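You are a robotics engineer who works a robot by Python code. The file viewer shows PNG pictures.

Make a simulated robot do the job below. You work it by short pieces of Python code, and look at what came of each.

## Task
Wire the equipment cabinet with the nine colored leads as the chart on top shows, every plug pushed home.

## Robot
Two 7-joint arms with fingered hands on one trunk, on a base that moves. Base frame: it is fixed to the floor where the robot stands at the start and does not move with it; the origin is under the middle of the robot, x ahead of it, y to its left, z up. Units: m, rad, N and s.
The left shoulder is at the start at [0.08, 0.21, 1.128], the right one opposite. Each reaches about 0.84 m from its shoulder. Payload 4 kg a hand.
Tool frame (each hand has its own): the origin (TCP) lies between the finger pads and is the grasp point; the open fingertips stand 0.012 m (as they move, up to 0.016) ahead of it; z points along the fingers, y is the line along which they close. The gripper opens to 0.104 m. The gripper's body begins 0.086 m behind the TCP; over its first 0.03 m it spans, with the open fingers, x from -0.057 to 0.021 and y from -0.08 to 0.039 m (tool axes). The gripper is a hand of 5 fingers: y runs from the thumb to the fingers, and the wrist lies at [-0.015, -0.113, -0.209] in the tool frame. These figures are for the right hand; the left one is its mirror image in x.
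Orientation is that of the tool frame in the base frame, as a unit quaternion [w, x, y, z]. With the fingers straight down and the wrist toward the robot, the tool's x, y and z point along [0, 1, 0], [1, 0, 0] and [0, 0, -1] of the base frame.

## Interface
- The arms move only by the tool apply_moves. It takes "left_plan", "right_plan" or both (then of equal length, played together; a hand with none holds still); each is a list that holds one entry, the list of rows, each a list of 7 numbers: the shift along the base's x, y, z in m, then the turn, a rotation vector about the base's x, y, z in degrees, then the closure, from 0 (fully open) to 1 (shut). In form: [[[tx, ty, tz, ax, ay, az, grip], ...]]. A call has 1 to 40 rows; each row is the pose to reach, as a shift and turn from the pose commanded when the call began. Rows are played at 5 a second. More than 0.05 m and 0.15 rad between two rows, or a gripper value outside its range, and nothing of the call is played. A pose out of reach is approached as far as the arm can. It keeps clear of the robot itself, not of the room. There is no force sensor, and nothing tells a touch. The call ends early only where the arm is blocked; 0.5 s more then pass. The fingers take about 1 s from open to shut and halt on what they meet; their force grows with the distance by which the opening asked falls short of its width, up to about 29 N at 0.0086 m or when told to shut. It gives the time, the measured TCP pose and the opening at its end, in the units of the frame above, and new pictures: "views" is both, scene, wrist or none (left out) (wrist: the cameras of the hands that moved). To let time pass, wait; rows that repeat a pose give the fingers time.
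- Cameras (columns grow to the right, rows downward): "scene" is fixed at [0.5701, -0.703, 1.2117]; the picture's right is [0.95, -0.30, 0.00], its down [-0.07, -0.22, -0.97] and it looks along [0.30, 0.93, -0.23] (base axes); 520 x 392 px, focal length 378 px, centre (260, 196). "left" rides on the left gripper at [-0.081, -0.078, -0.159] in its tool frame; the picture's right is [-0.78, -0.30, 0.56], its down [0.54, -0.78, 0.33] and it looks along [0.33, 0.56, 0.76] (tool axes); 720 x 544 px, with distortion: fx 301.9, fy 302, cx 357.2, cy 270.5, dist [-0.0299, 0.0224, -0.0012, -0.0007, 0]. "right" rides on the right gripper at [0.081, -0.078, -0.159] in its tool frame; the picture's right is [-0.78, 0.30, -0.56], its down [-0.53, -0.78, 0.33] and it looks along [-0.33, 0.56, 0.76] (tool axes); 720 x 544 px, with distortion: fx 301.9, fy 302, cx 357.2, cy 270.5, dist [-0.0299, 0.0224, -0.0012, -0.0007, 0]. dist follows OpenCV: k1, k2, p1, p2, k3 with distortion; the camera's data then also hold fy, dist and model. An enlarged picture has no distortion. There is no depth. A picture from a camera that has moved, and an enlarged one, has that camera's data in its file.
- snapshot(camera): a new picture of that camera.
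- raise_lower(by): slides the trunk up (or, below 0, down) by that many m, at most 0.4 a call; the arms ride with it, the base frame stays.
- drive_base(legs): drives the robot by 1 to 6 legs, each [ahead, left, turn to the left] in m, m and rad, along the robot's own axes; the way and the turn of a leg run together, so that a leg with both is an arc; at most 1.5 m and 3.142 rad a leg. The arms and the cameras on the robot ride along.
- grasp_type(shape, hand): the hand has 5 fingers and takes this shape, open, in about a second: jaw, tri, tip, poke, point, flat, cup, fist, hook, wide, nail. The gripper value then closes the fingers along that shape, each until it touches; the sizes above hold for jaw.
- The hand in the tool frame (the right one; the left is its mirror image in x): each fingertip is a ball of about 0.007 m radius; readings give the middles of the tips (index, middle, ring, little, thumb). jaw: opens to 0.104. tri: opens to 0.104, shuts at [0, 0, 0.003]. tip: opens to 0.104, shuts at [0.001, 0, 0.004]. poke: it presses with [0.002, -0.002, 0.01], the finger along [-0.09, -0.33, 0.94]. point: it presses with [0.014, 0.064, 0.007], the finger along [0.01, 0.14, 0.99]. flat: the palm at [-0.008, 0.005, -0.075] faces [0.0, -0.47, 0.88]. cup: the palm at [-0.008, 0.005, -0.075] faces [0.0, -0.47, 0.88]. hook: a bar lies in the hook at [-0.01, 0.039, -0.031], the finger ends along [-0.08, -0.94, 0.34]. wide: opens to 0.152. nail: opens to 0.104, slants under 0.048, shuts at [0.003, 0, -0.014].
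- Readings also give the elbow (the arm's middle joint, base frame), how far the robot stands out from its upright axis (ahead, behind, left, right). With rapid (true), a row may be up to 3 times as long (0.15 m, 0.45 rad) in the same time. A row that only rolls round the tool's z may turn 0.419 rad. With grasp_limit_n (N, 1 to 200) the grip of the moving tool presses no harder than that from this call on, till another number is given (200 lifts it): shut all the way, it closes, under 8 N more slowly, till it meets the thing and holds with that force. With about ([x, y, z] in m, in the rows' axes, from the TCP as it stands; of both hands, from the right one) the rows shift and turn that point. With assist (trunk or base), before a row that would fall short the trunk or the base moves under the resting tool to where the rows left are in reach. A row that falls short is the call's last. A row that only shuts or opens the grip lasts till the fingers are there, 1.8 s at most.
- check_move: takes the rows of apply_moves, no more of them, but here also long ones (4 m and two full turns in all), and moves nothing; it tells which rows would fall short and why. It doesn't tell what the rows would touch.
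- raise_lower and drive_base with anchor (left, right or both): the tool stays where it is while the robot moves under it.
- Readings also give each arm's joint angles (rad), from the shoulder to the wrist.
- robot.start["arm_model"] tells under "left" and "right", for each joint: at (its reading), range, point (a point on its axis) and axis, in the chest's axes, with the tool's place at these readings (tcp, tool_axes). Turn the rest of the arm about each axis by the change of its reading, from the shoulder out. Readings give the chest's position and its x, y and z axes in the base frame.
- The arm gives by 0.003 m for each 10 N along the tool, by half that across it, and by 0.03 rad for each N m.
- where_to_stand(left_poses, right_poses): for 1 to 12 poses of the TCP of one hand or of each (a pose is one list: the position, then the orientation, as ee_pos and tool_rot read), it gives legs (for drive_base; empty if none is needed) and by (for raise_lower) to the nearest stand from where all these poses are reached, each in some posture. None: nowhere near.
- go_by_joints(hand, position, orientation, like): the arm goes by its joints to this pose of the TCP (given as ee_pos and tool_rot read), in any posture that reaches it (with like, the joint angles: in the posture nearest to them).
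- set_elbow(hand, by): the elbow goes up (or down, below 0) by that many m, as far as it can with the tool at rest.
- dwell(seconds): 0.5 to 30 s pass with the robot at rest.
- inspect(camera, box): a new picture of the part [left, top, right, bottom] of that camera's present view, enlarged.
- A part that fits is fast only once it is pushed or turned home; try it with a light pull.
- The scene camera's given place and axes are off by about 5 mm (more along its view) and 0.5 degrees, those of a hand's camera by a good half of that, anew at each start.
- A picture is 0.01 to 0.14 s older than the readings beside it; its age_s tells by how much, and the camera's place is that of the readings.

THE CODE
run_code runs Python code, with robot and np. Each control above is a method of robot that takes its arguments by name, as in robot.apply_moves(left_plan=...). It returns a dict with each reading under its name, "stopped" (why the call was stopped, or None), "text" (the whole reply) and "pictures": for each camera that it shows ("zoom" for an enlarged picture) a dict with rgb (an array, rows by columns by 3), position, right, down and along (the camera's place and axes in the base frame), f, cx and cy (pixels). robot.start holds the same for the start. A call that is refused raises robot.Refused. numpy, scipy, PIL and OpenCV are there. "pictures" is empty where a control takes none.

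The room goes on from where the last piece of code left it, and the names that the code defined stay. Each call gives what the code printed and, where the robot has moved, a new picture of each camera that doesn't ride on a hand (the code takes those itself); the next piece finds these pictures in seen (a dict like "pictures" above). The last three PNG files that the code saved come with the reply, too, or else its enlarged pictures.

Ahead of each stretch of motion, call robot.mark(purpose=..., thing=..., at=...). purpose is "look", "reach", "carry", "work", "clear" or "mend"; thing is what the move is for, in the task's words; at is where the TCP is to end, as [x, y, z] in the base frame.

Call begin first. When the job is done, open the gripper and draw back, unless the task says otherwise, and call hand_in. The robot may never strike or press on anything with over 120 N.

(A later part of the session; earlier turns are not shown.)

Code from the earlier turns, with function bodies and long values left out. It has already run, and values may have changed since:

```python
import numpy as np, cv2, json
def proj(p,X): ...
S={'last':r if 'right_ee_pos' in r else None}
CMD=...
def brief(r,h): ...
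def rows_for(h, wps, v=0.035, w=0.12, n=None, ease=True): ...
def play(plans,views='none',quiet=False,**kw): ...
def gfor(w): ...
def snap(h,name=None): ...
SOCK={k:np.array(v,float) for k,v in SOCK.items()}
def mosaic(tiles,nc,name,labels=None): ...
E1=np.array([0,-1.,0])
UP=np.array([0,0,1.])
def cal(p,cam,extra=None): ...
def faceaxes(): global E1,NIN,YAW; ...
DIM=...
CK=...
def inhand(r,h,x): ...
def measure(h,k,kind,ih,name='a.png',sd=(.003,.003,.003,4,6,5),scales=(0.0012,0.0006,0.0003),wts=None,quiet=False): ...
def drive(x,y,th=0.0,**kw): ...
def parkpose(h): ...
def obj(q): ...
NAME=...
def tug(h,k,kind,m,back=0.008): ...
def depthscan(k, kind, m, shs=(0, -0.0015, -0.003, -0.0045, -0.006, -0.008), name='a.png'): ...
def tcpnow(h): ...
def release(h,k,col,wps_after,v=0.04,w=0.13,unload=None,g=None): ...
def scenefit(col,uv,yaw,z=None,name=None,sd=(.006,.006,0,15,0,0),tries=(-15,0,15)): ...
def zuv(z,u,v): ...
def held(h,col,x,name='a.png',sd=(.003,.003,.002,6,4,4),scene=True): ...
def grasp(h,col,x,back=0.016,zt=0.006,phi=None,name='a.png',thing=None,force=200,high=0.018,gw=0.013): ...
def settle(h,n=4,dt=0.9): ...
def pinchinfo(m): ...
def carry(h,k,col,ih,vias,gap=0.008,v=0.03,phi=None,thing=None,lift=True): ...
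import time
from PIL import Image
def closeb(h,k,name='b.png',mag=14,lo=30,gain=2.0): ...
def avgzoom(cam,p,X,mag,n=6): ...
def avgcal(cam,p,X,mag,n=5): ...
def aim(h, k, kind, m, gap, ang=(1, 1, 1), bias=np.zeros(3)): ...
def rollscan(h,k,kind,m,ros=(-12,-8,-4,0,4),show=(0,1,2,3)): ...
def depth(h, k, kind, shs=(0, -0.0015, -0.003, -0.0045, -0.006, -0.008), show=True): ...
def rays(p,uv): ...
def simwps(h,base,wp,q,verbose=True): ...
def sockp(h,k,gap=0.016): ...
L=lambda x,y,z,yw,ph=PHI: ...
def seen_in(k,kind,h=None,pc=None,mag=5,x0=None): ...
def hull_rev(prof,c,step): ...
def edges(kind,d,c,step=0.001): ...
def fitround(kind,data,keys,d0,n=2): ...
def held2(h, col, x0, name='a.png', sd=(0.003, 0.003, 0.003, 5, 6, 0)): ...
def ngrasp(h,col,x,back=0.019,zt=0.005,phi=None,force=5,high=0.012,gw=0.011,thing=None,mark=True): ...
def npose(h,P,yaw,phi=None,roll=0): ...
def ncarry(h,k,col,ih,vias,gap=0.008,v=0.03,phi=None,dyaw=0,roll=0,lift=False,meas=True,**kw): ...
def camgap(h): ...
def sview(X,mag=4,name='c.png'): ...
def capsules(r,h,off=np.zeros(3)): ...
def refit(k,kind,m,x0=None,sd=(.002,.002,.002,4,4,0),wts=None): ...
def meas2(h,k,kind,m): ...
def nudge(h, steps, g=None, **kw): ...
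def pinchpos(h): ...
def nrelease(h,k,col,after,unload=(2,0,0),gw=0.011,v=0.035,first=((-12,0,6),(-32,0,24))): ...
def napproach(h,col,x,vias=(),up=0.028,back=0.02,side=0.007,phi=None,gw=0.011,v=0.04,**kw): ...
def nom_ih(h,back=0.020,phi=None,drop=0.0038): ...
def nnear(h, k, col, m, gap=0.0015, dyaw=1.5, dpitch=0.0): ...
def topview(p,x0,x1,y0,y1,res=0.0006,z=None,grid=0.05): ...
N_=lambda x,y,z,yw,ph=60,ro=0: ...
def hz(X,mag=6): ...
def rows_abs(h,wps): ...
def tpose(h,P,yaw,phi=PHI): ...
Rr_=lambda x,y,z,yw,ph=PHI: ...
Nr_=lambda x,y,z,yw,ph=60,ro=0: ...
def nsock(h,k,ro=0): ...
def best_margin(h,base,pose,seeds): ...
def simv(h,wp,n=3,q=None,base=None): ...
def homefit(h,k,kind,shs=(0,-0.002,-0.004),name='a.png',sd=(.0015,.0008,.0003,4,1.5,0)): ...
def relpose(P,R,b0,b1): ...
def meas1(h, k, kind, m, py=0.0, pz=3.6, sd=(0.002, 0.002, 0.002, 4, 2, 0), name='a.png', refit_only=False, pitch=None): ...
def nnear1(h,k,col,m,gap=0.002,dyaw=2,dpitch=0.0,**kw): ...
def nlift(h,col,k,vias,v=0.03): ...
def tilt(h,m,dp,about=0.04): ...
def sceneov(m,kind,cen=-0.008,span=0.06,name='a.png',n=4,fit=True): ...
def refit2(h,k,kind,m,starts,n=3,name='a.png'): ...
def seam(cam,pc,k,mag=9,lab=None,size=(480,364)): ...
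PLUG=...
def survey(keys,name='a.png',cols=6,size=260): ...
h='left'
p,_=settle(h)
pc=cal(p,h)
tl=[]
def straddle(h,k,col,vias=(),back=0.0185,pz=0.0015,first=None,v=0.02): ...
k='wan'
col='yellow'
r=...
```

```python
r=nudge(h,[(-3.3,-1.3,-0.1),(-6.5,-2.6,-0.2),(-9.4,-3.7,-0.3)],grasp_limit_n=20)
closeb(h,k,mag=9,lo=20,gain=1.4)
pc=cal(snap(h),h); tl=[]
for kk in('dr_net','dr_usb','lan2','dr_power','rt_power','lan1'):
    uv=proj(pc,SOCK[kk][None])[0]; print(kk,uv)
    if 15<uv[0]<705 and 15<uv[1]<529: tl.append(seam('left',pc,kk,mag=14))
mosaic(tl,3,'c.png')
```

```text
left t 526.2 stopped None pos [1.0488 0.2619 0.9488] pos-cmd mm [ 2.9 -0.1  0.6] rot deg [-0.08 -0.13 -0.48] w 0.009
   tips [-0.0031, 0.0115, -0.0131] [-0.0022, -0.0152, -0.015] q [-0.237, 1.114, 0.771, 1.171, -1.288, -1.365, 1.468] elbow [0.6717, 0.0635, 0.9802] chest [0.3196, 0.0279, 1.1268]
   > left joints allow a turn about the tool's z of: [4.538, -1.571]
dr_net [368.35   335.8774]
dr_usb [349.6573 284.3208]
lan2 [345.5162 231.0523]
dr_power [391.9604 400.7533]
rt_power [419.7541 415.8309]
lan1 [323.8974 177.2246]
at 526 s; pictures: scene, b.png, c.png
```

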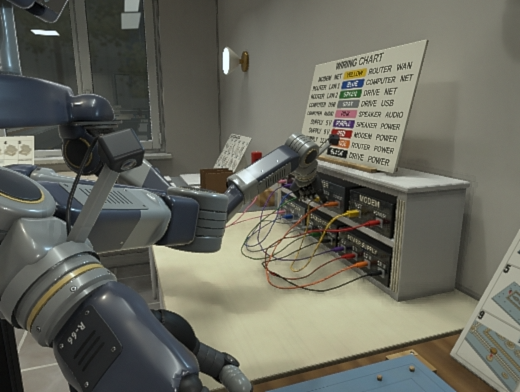

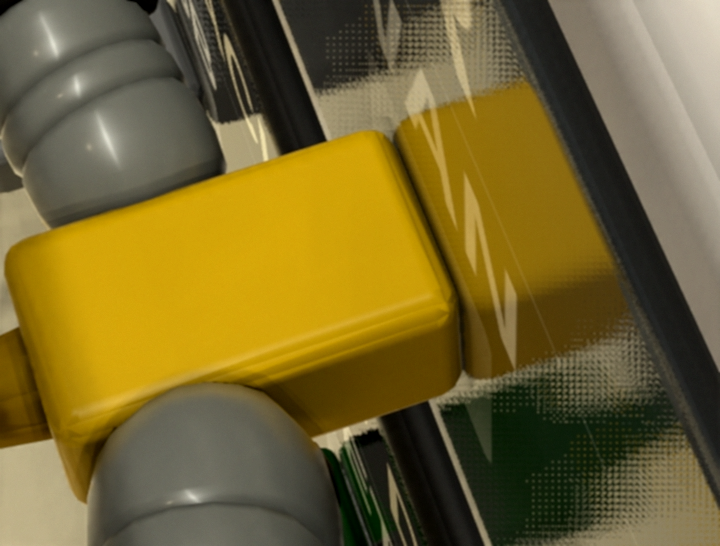

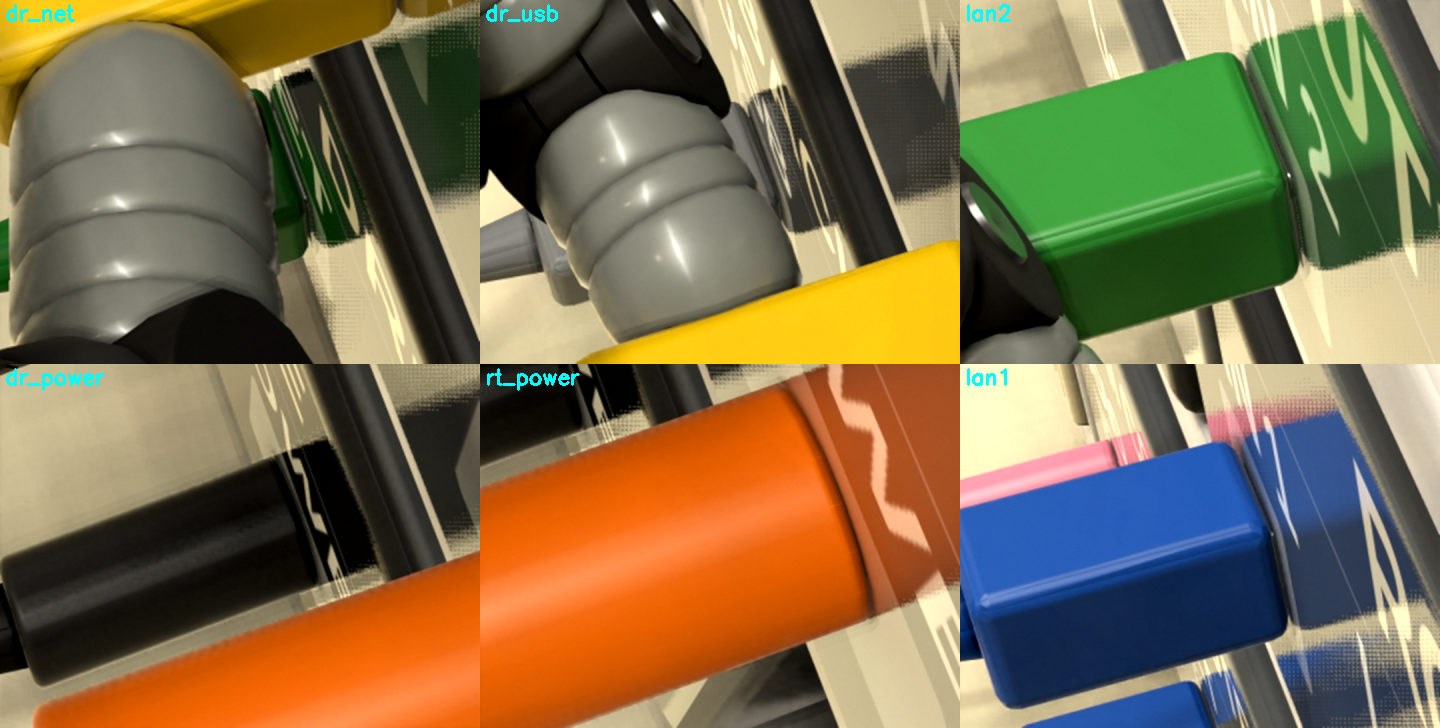

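```python
k='mo_net'
m=straddle(h,k,col,vias=[((1.018,0.18,1.004),YAW,60)],first=NIN*0.0028,v=0.024)
```

```text
left t 529.4 stopped None pos [1.0547 0.0992 0.9482] pos-cmd mm [0.2 1.2 0.7] rot deg [-0.18 -0.02 -0.03] w 0.0255
   tips [-0.0026, 0.0197, -0.0146] [-0.0024, -0.0213, -0.015] q [-0.398, 1.237, 0.681, 0.81, -1.417, -1.541, 1.868] elbow [0.6612, 0.023, 1.0174] chest [0.3196, 0.0278, 1.1295]
   > left joints allow a turn about the tool's z of: [4.363, -0.873]
REGISTRATION FAILED
reg 0.32 shift [-0.  -0.5 -0.2] fit 2.10 tip-socket mm: in 12.4 right 1.3 up 0.0 | shoulder in -1.2 | yaw -1.4 pitch -0.1 roll 1.1 | vs expected [-0.4 -1.   0. ]
  pinch in plug axes [-18.8   1.1   1.9]
  camera centre 22.0 mm from the face, y 0.015 z 1.125
at 529 s; pictures: scene, a.png, b.png
```

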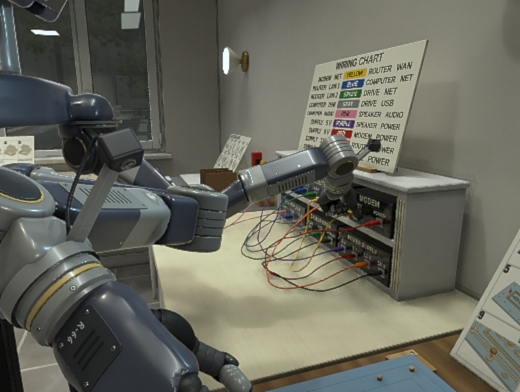

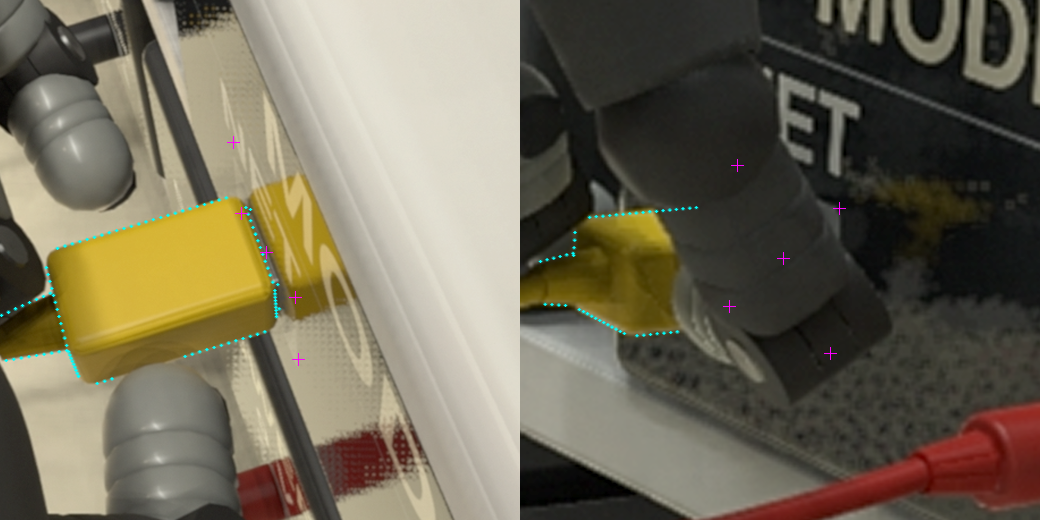

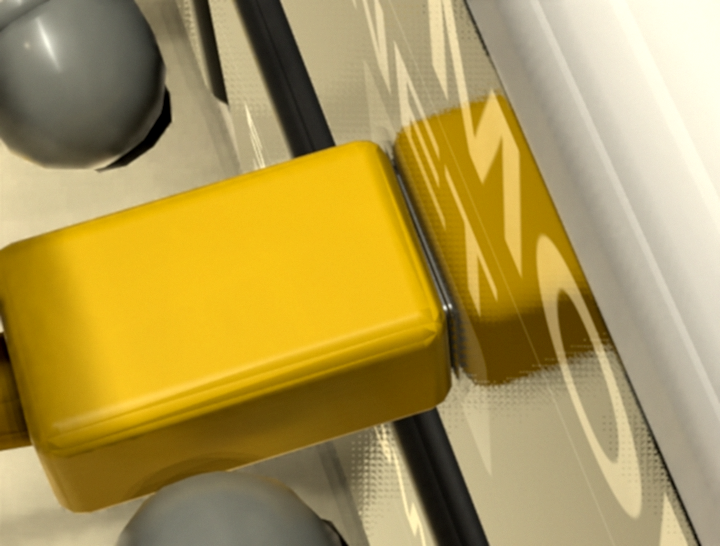

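```python
robot.mark(purpose='work',thing='yellow lead plug into '+NAME[k],at=[float(v) for v in CMD[h]['p']+NIN*0.002])
r=nudge(h,[(0,0,0,0,1.0),(2,0.5,0,0.3,1.0),(4.2,1.2,0,0.6,1.0),(6.4,1.9,0,0.9,1.0),(8.6,2.6,0,1.2,1.0)],grasp_limit_n=25)
closeb(h,k,mag=9,lo=20,gain=1.4)
```

```text
left t 531.7 stopped None pos [1.0569 0.0981 0.949 ] pos-cmd mm [-6.6  2.3  1.4] rot deg [-0.2   0.45  0.33] w 0.0098
   tips [-0.003, 0.0123, -0.0126] [-0.0015, -0.0139, -0.0147] q [-0.386, 1.25, 0.675, 0.773, -1.417, -1.531, 1.901] elbow [0.6642, 0.023, 1.0169] chest [0.3161, 0.027, 1.1279]
   > left joints allow a turn about the tool's z of: [4.189, -0.698]
at 532 s; pictures: scene, b.png
```

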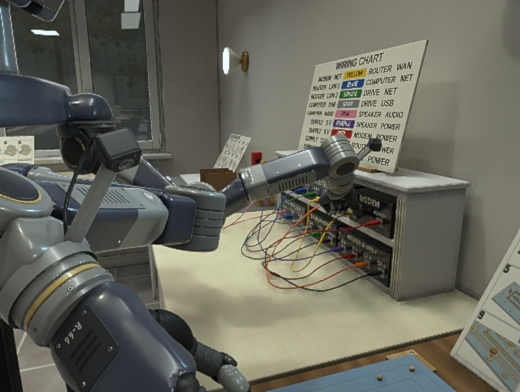

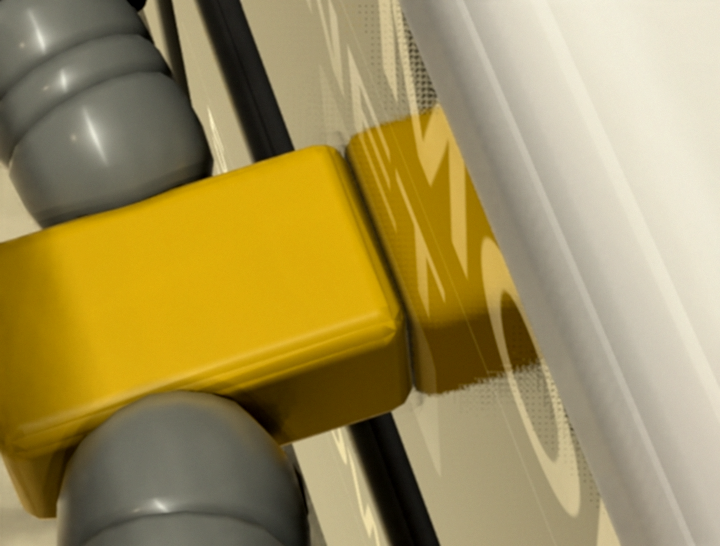

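```python
r=nudge(h,[(-3.3,-1.1,0),(-6.4,-2.2,0),(-9.2,-3.1,0)],grasp_limit_n=20)
closeb(h,k,mag=9,lo=20,gain=1.4)
pc=cal(snap(h),h); tl=[]
for kk in('mo_power','12v','19v','9v','5v','wan'):
    uv=proj(pc,SOCK[kk][None])[0]; print(kk,uv)
    if 15<uv[0]<705 and 15<uv[1]<529: tl.append(seam('left',pc,kk,mag=12))
mosaic(tl,3,'c.png')
```

```text
left t 532.6 stopped None pos [1.056  0.0978 0.9489] pos-cmd mm [ 1.8 -0.7  1.3] rot deg [-0.12  0.09 -0.36] w 0.0096
   tips [-0.0032, 0.0115, -0.0134] [-0.0016, -0.0149, -0.0145] q [-0.401, 1.227, 0.674, 0.826, -1.41, -1.527, 1.874] elbow [0.659, 0.0232, 1.0114] chest [0.3203, 0.027, 1.1289]
   > left joints allow a turn about the tool's z of: [4.363, -0.873]
mo_power [434.978  459.3295]
12v [397.1217 417.9171]
19v [424.4484 494.3326]
9v [375.4601 357.2812]
5v [357.8729 307.8816]
wan [314.2122 152.9368]
at 533 s; pictures: scene, b.png, c.png
```

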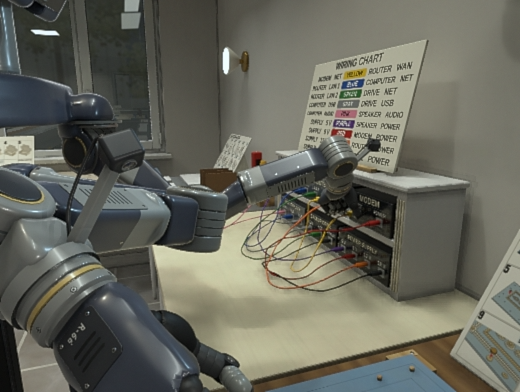

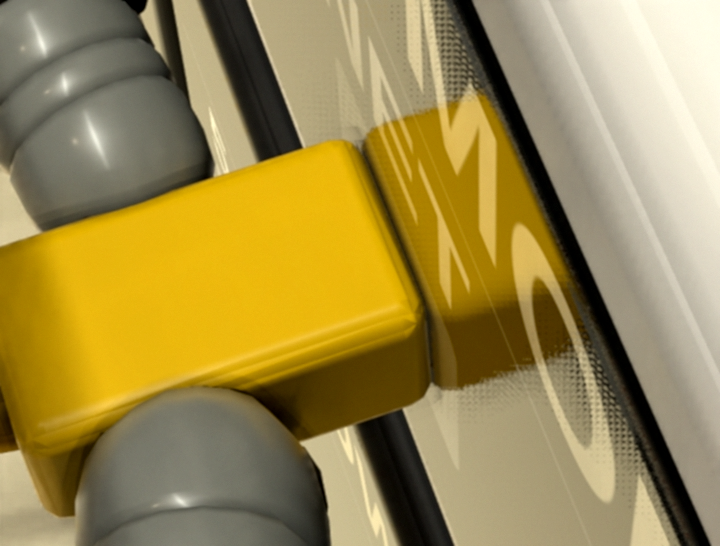

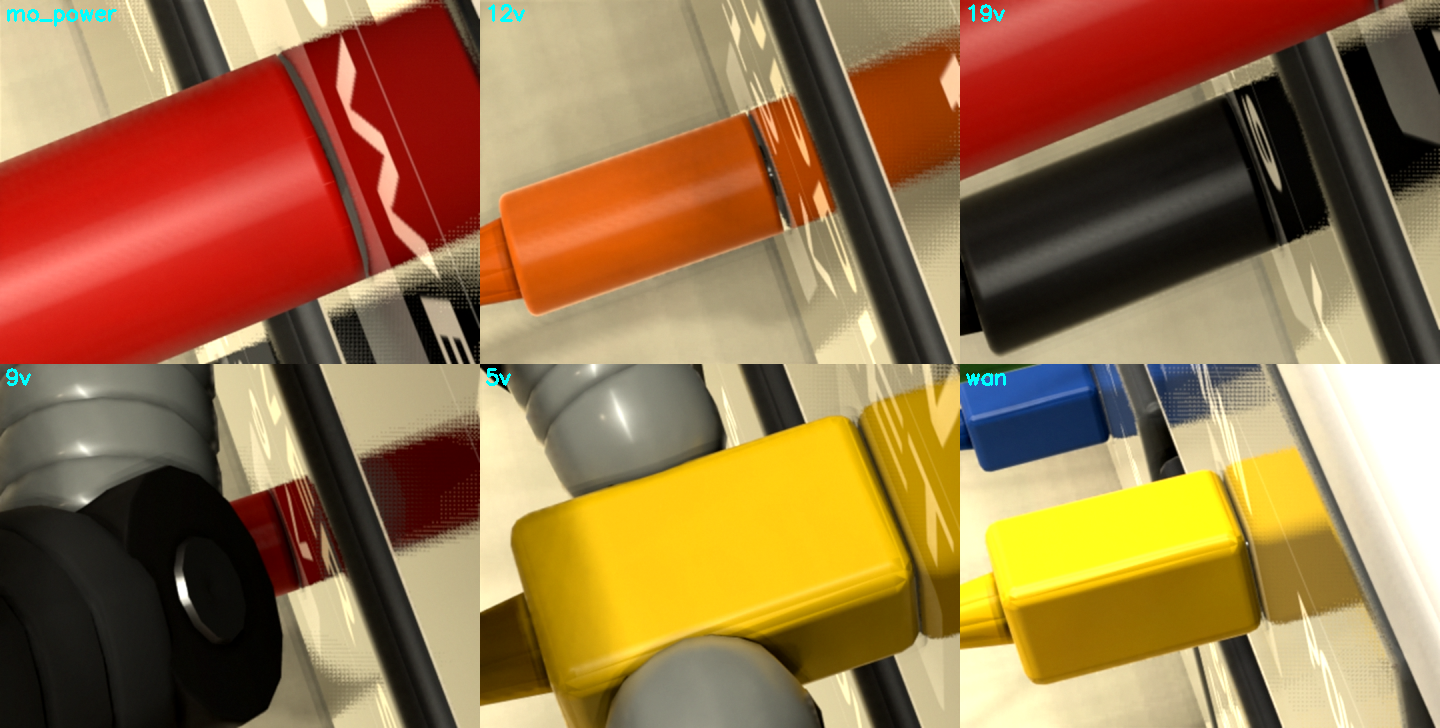

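```python
c=CMD[h]; pk=parkpose(h); g=gfor(DIM['net']['W']+0.010); u=NIN*0.002
c0=dict(c); c['p']=c['p']+u; c['g']=g; T=c['p']
wps=[(T-NIN*0.012+UP*0.009,c['R'],g),(T-NIN*0.034+UP*0.036,c['R'],g),npose(h,(0.94,0.17,1.03),-14,53)+(g*0.6,),(pk[0]+UP*0.02,pk[1],0.0)]
rows=rows_for(h,wps,v=0.035,w=0.13); c.update(c0)
rows=[list(u)+[0,0,0,g],list(u)+[0,0,0,g]]+[list(np.array(r_[:3])+u)+r_[3:] for r_ in rows]; rows=[[float(a) for a in r_] for r_ in rows]
gr=CMD['right']['g']; N=len(rows); rrows=[[0,0,0,0,0,0,float(gr*np.clip((N-1-i)/6,0,1))] for i in range(N)]
t=robot.check_move(left_plan=[rows])['text']; print(t[:60])
if 'every row is in reach' in t:
    robot.mark(purpose='clear',thing='yellow lead plug in '+NAME[k],at=[float(v) for v in wps[-1][0]])
    r=play({'left':rows,'right':rrows})
    SV2=survey(list(PLUG)); p=snap('left'); Image.fromarray(p['rgb']).save('b.png'); sview([1.0,0.25,0.98],mag=2.2)
```

```text
every row is in reach
left fingertips at the last pose, as n
left t 535.7 stopped None pos [0.8665 0.3031 1.0306] pos-cmd mm [0.3 1.9 0.6] rot deg [ 0.25 -0.19 -0.21] w 0.0925
   tips [0.0001, 0.0591, 0.0016] [-0.0001, -0.06, 0.0011] q [-0.175, 1.028, 1.103, 2.21, -0.29, -1.768, 0.192] elbow [0.6693, 0.0786, 0.963] chest [0.3205, 0.0274, 1.1277]
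   > left joints allow a turn about the tool's z of: [4.189, -2.269]
   > right joints allow a turn about the tool's z of: [2.269, -4.189]
right t 535.7 stopped None pos [ 0.6288 -0.5017  1.0106] pos-cmd mm [0.  0.9 1.1] rot deg [ 0.05 -0.1  -0.11] w 0.0991
   tips [-0.0004, 0.0556, 0.0038] [-0.0005, -0.0594, 0.0015] q [-0.319, 1.347, 1.417, 2.21, -0.464, -1.585, -0.178] elbow [0.626, -0.1639, 1.0592] chest [0.3205, 0.0274, 1.1277]
   > left joints allow a turn about the tool's z of: [4.189, -2.269]
   > right joints allow a turn about the tool's z of: [2.269, -4.189]
mo_net    fit 1.21 in -0.60 right 0.0 up 0.3 yaw -0.8 pitch 0.3 roll 0.2
wan       fit 1.20 in -0.73 right -0.0 up 0.3 yaw 0.2 pitch 0.3 roll -0.0
pc_net    fit 0.98 in -0.11 right 0.0 up 0.2 yaw 0.7 pitch 0.0 roll -0.6
lan1      fit 0.91 in -0.42 right 0.0 up 0.3 yaw 0.7 pitch 0.2 roll -1.2
pc_usb    fit 0.74 in -0.37 right 0.0 up 0.4 yaw 1.4 pitch 0.2 roll -1.0
dr_usb    fit 0.67 in -0.34 right 0.0 up 0.3 yaw 0.9 pitch -1.0 roll 1.4
dr_net    fit 0.96 in -0.52 right 0.0 up 0.0 yaw -0.0 pitch -0.9 roll -5.2
lan2      fit 0.89 in -0.50 right -0.0 up 0.3 yaw 0.9 pitch 0.1 roll -1.2
9v        fit 1.06 in 0.00 right 0.0 up 0.2 yaw -0.2 pitch -0.8 roll 0.0
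mo_power  fit 1.09 in -0.08 right 0.0 up -0.0 yaw 0.6 pitch 1.9 roll 0.0
dr_power  fit 0.76 in 0.34 right 0.0 up 0.1 yaw 0.7 pitch -0.2 roll 0.0
19v       fit 0.71 in 0.05 right 0.0 up 0.2 yaw 0.3 pitch 0.4 roll 0.0
5v        fit 0.99 in 0.14 right 0.0 up 0.1 yaw 0.7 pitch 0.4 roll 0.0
sp_power  fit 0.93 in -0.01 right 0.0 up 0.3 yaw 0.4 pitch 1.7 roll 0.0
12v       fit 1.13 in -0.51 right 0.0 up 0.0 yaw 0.1 pitch 1.2 roll 0.0
rt_power  fit 1.12 in -0.07 right 0.0 up 0.5 yaw 0.5 pitch -0.9 roll 0.0
pc_audio  fit 0.87 in -0.16 right 0.0 up 0.1 yaw -0.2 pitch 1.0 roll 0.0
sp_audio  fit 0.96 in 0.11 right 0.0 up 0.0 yaw 1.1 pitch 1.0 roll 0.0
at 544 s; pictures: scene, a.png, b.png, c.png
```

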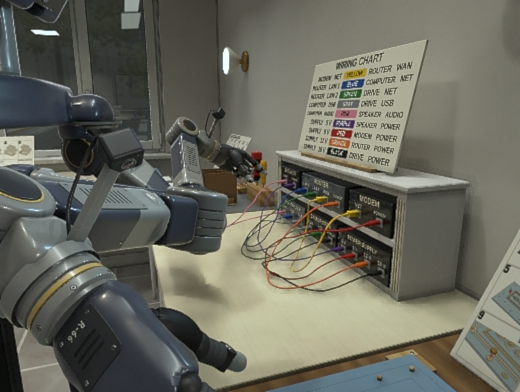

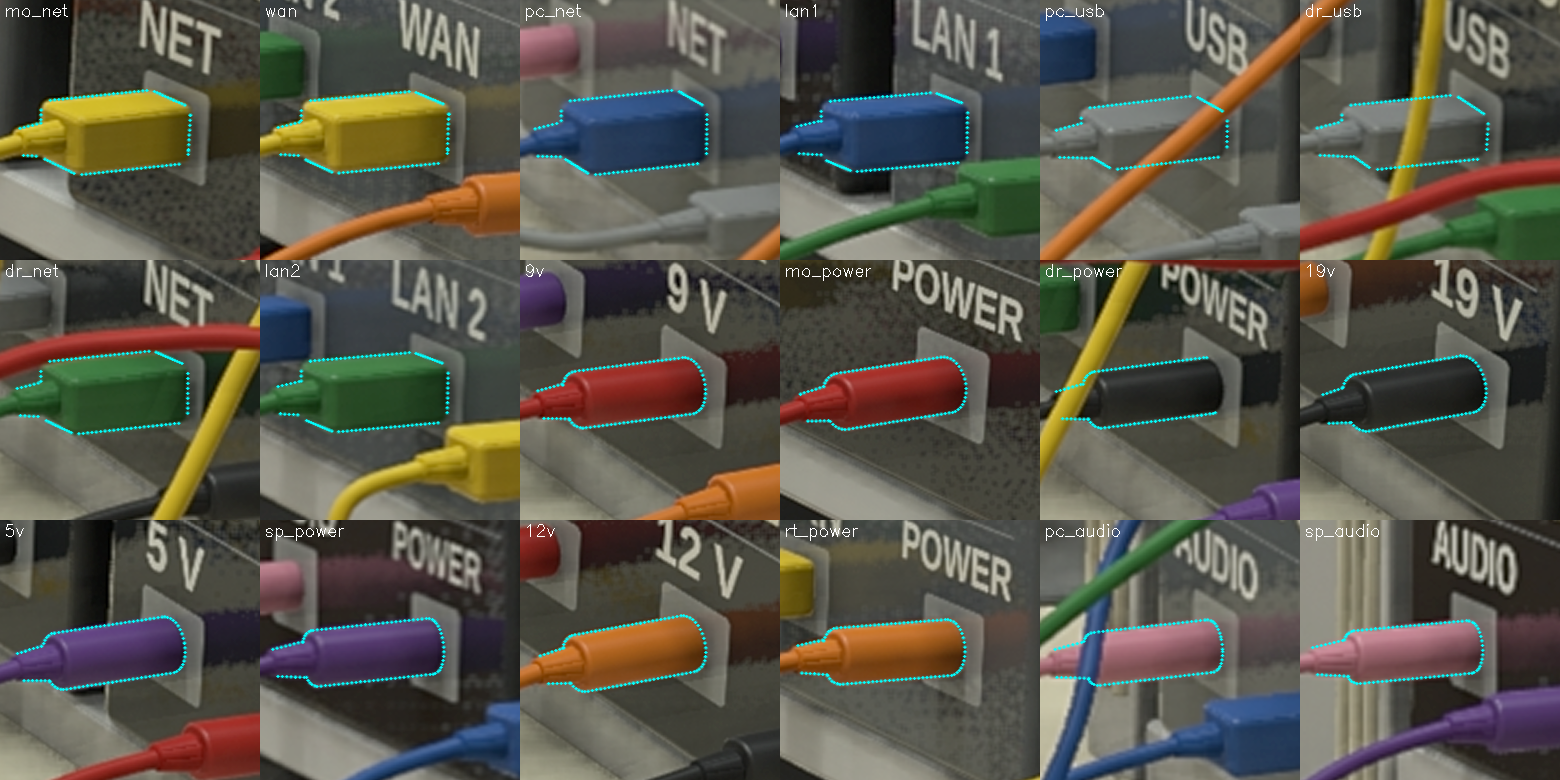

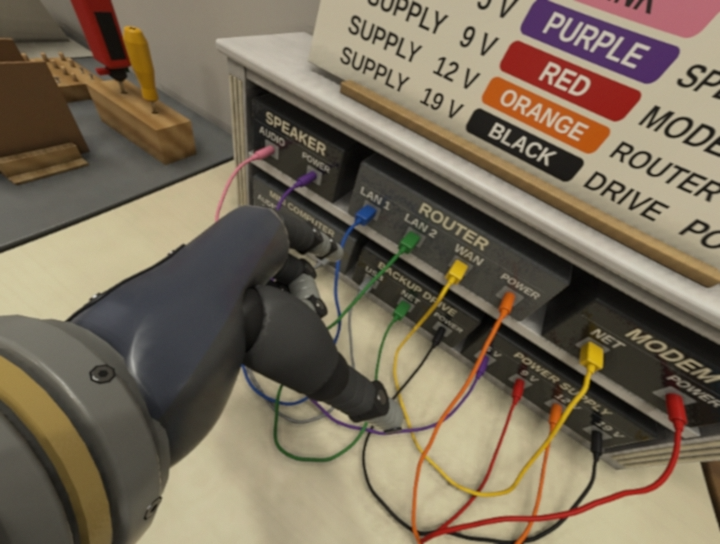

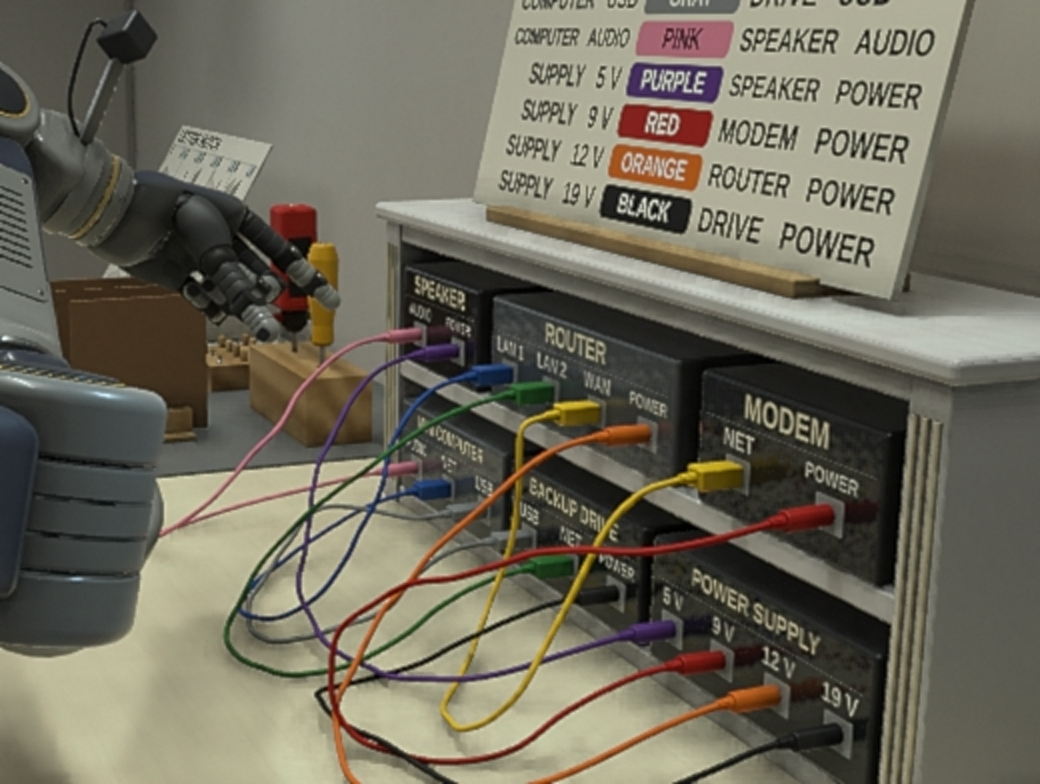

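```python
sview([1.13,0.28,1.23],mag=2.8,name='a.png'); sview([1.03,0.30,0.89],mag=3.2,name='b.png')
a=snap('scene')['rgb'].astype(np.float32); time.sleep(1.0); b=snap('scene')['rgb'].astype(np.float32); print('largest change between two scene pictures',np.abs(cv2.GaussianBlur(a-b,(0,0),1.5)).max())
```

```text
largest change between two scene pictures 6.3221292
at 548 s; pictures: a.png, b.png
```

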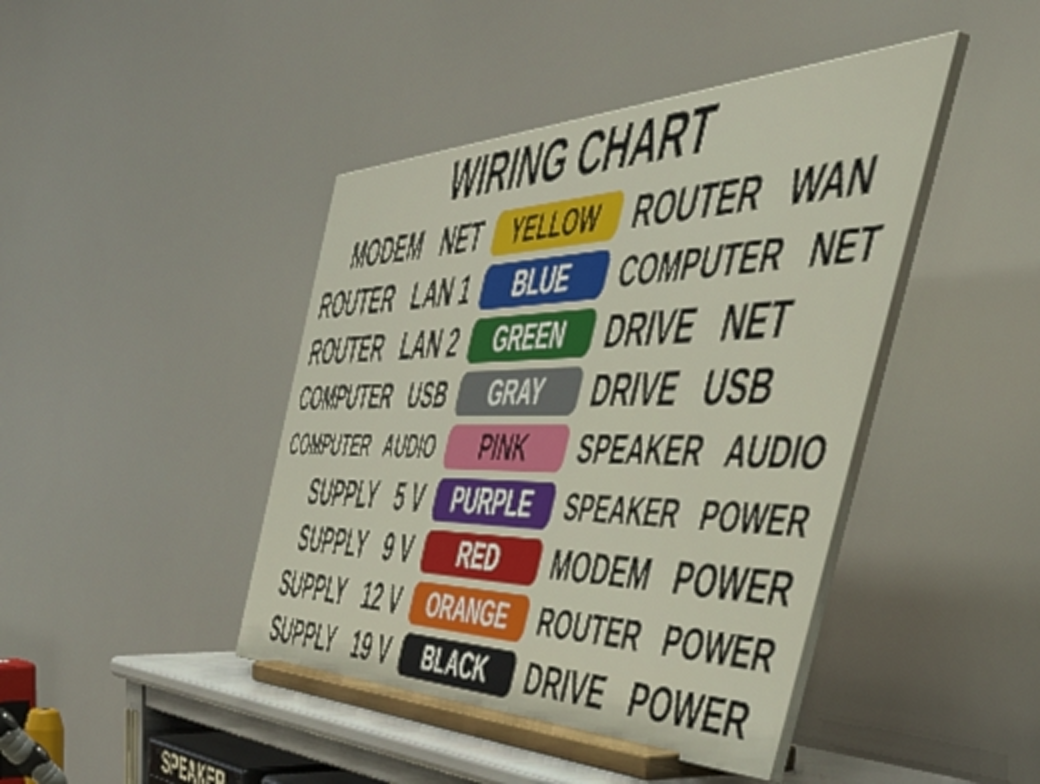

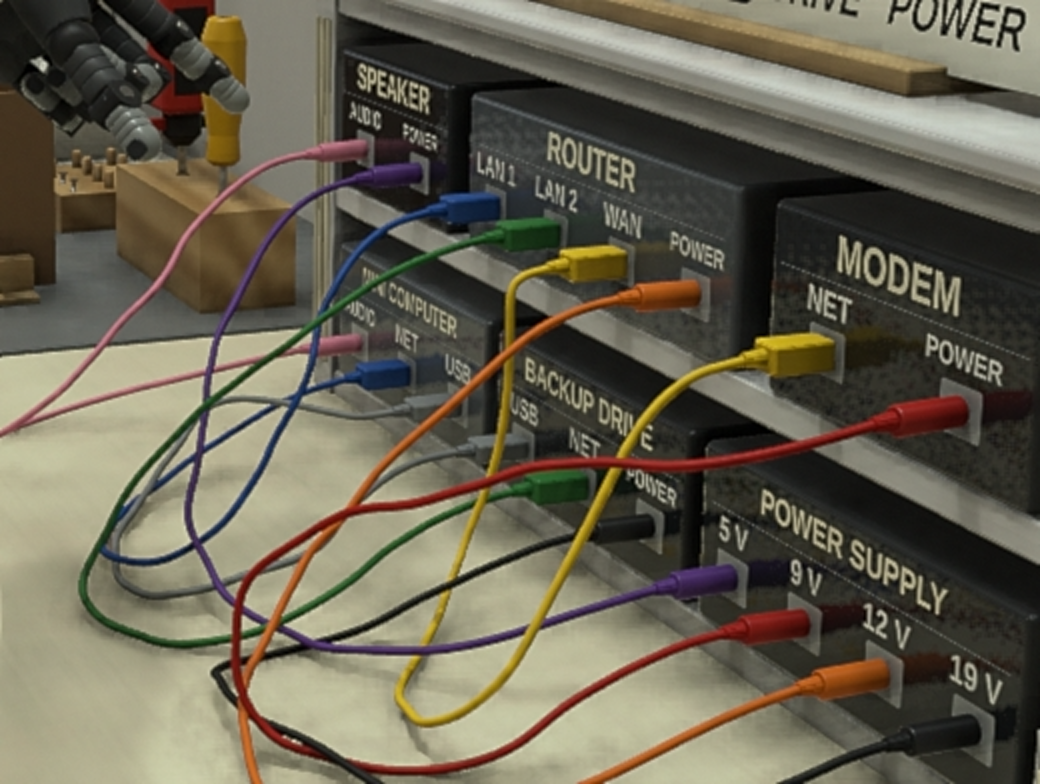

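Request:
hand_in()

```text
Handed in.
```

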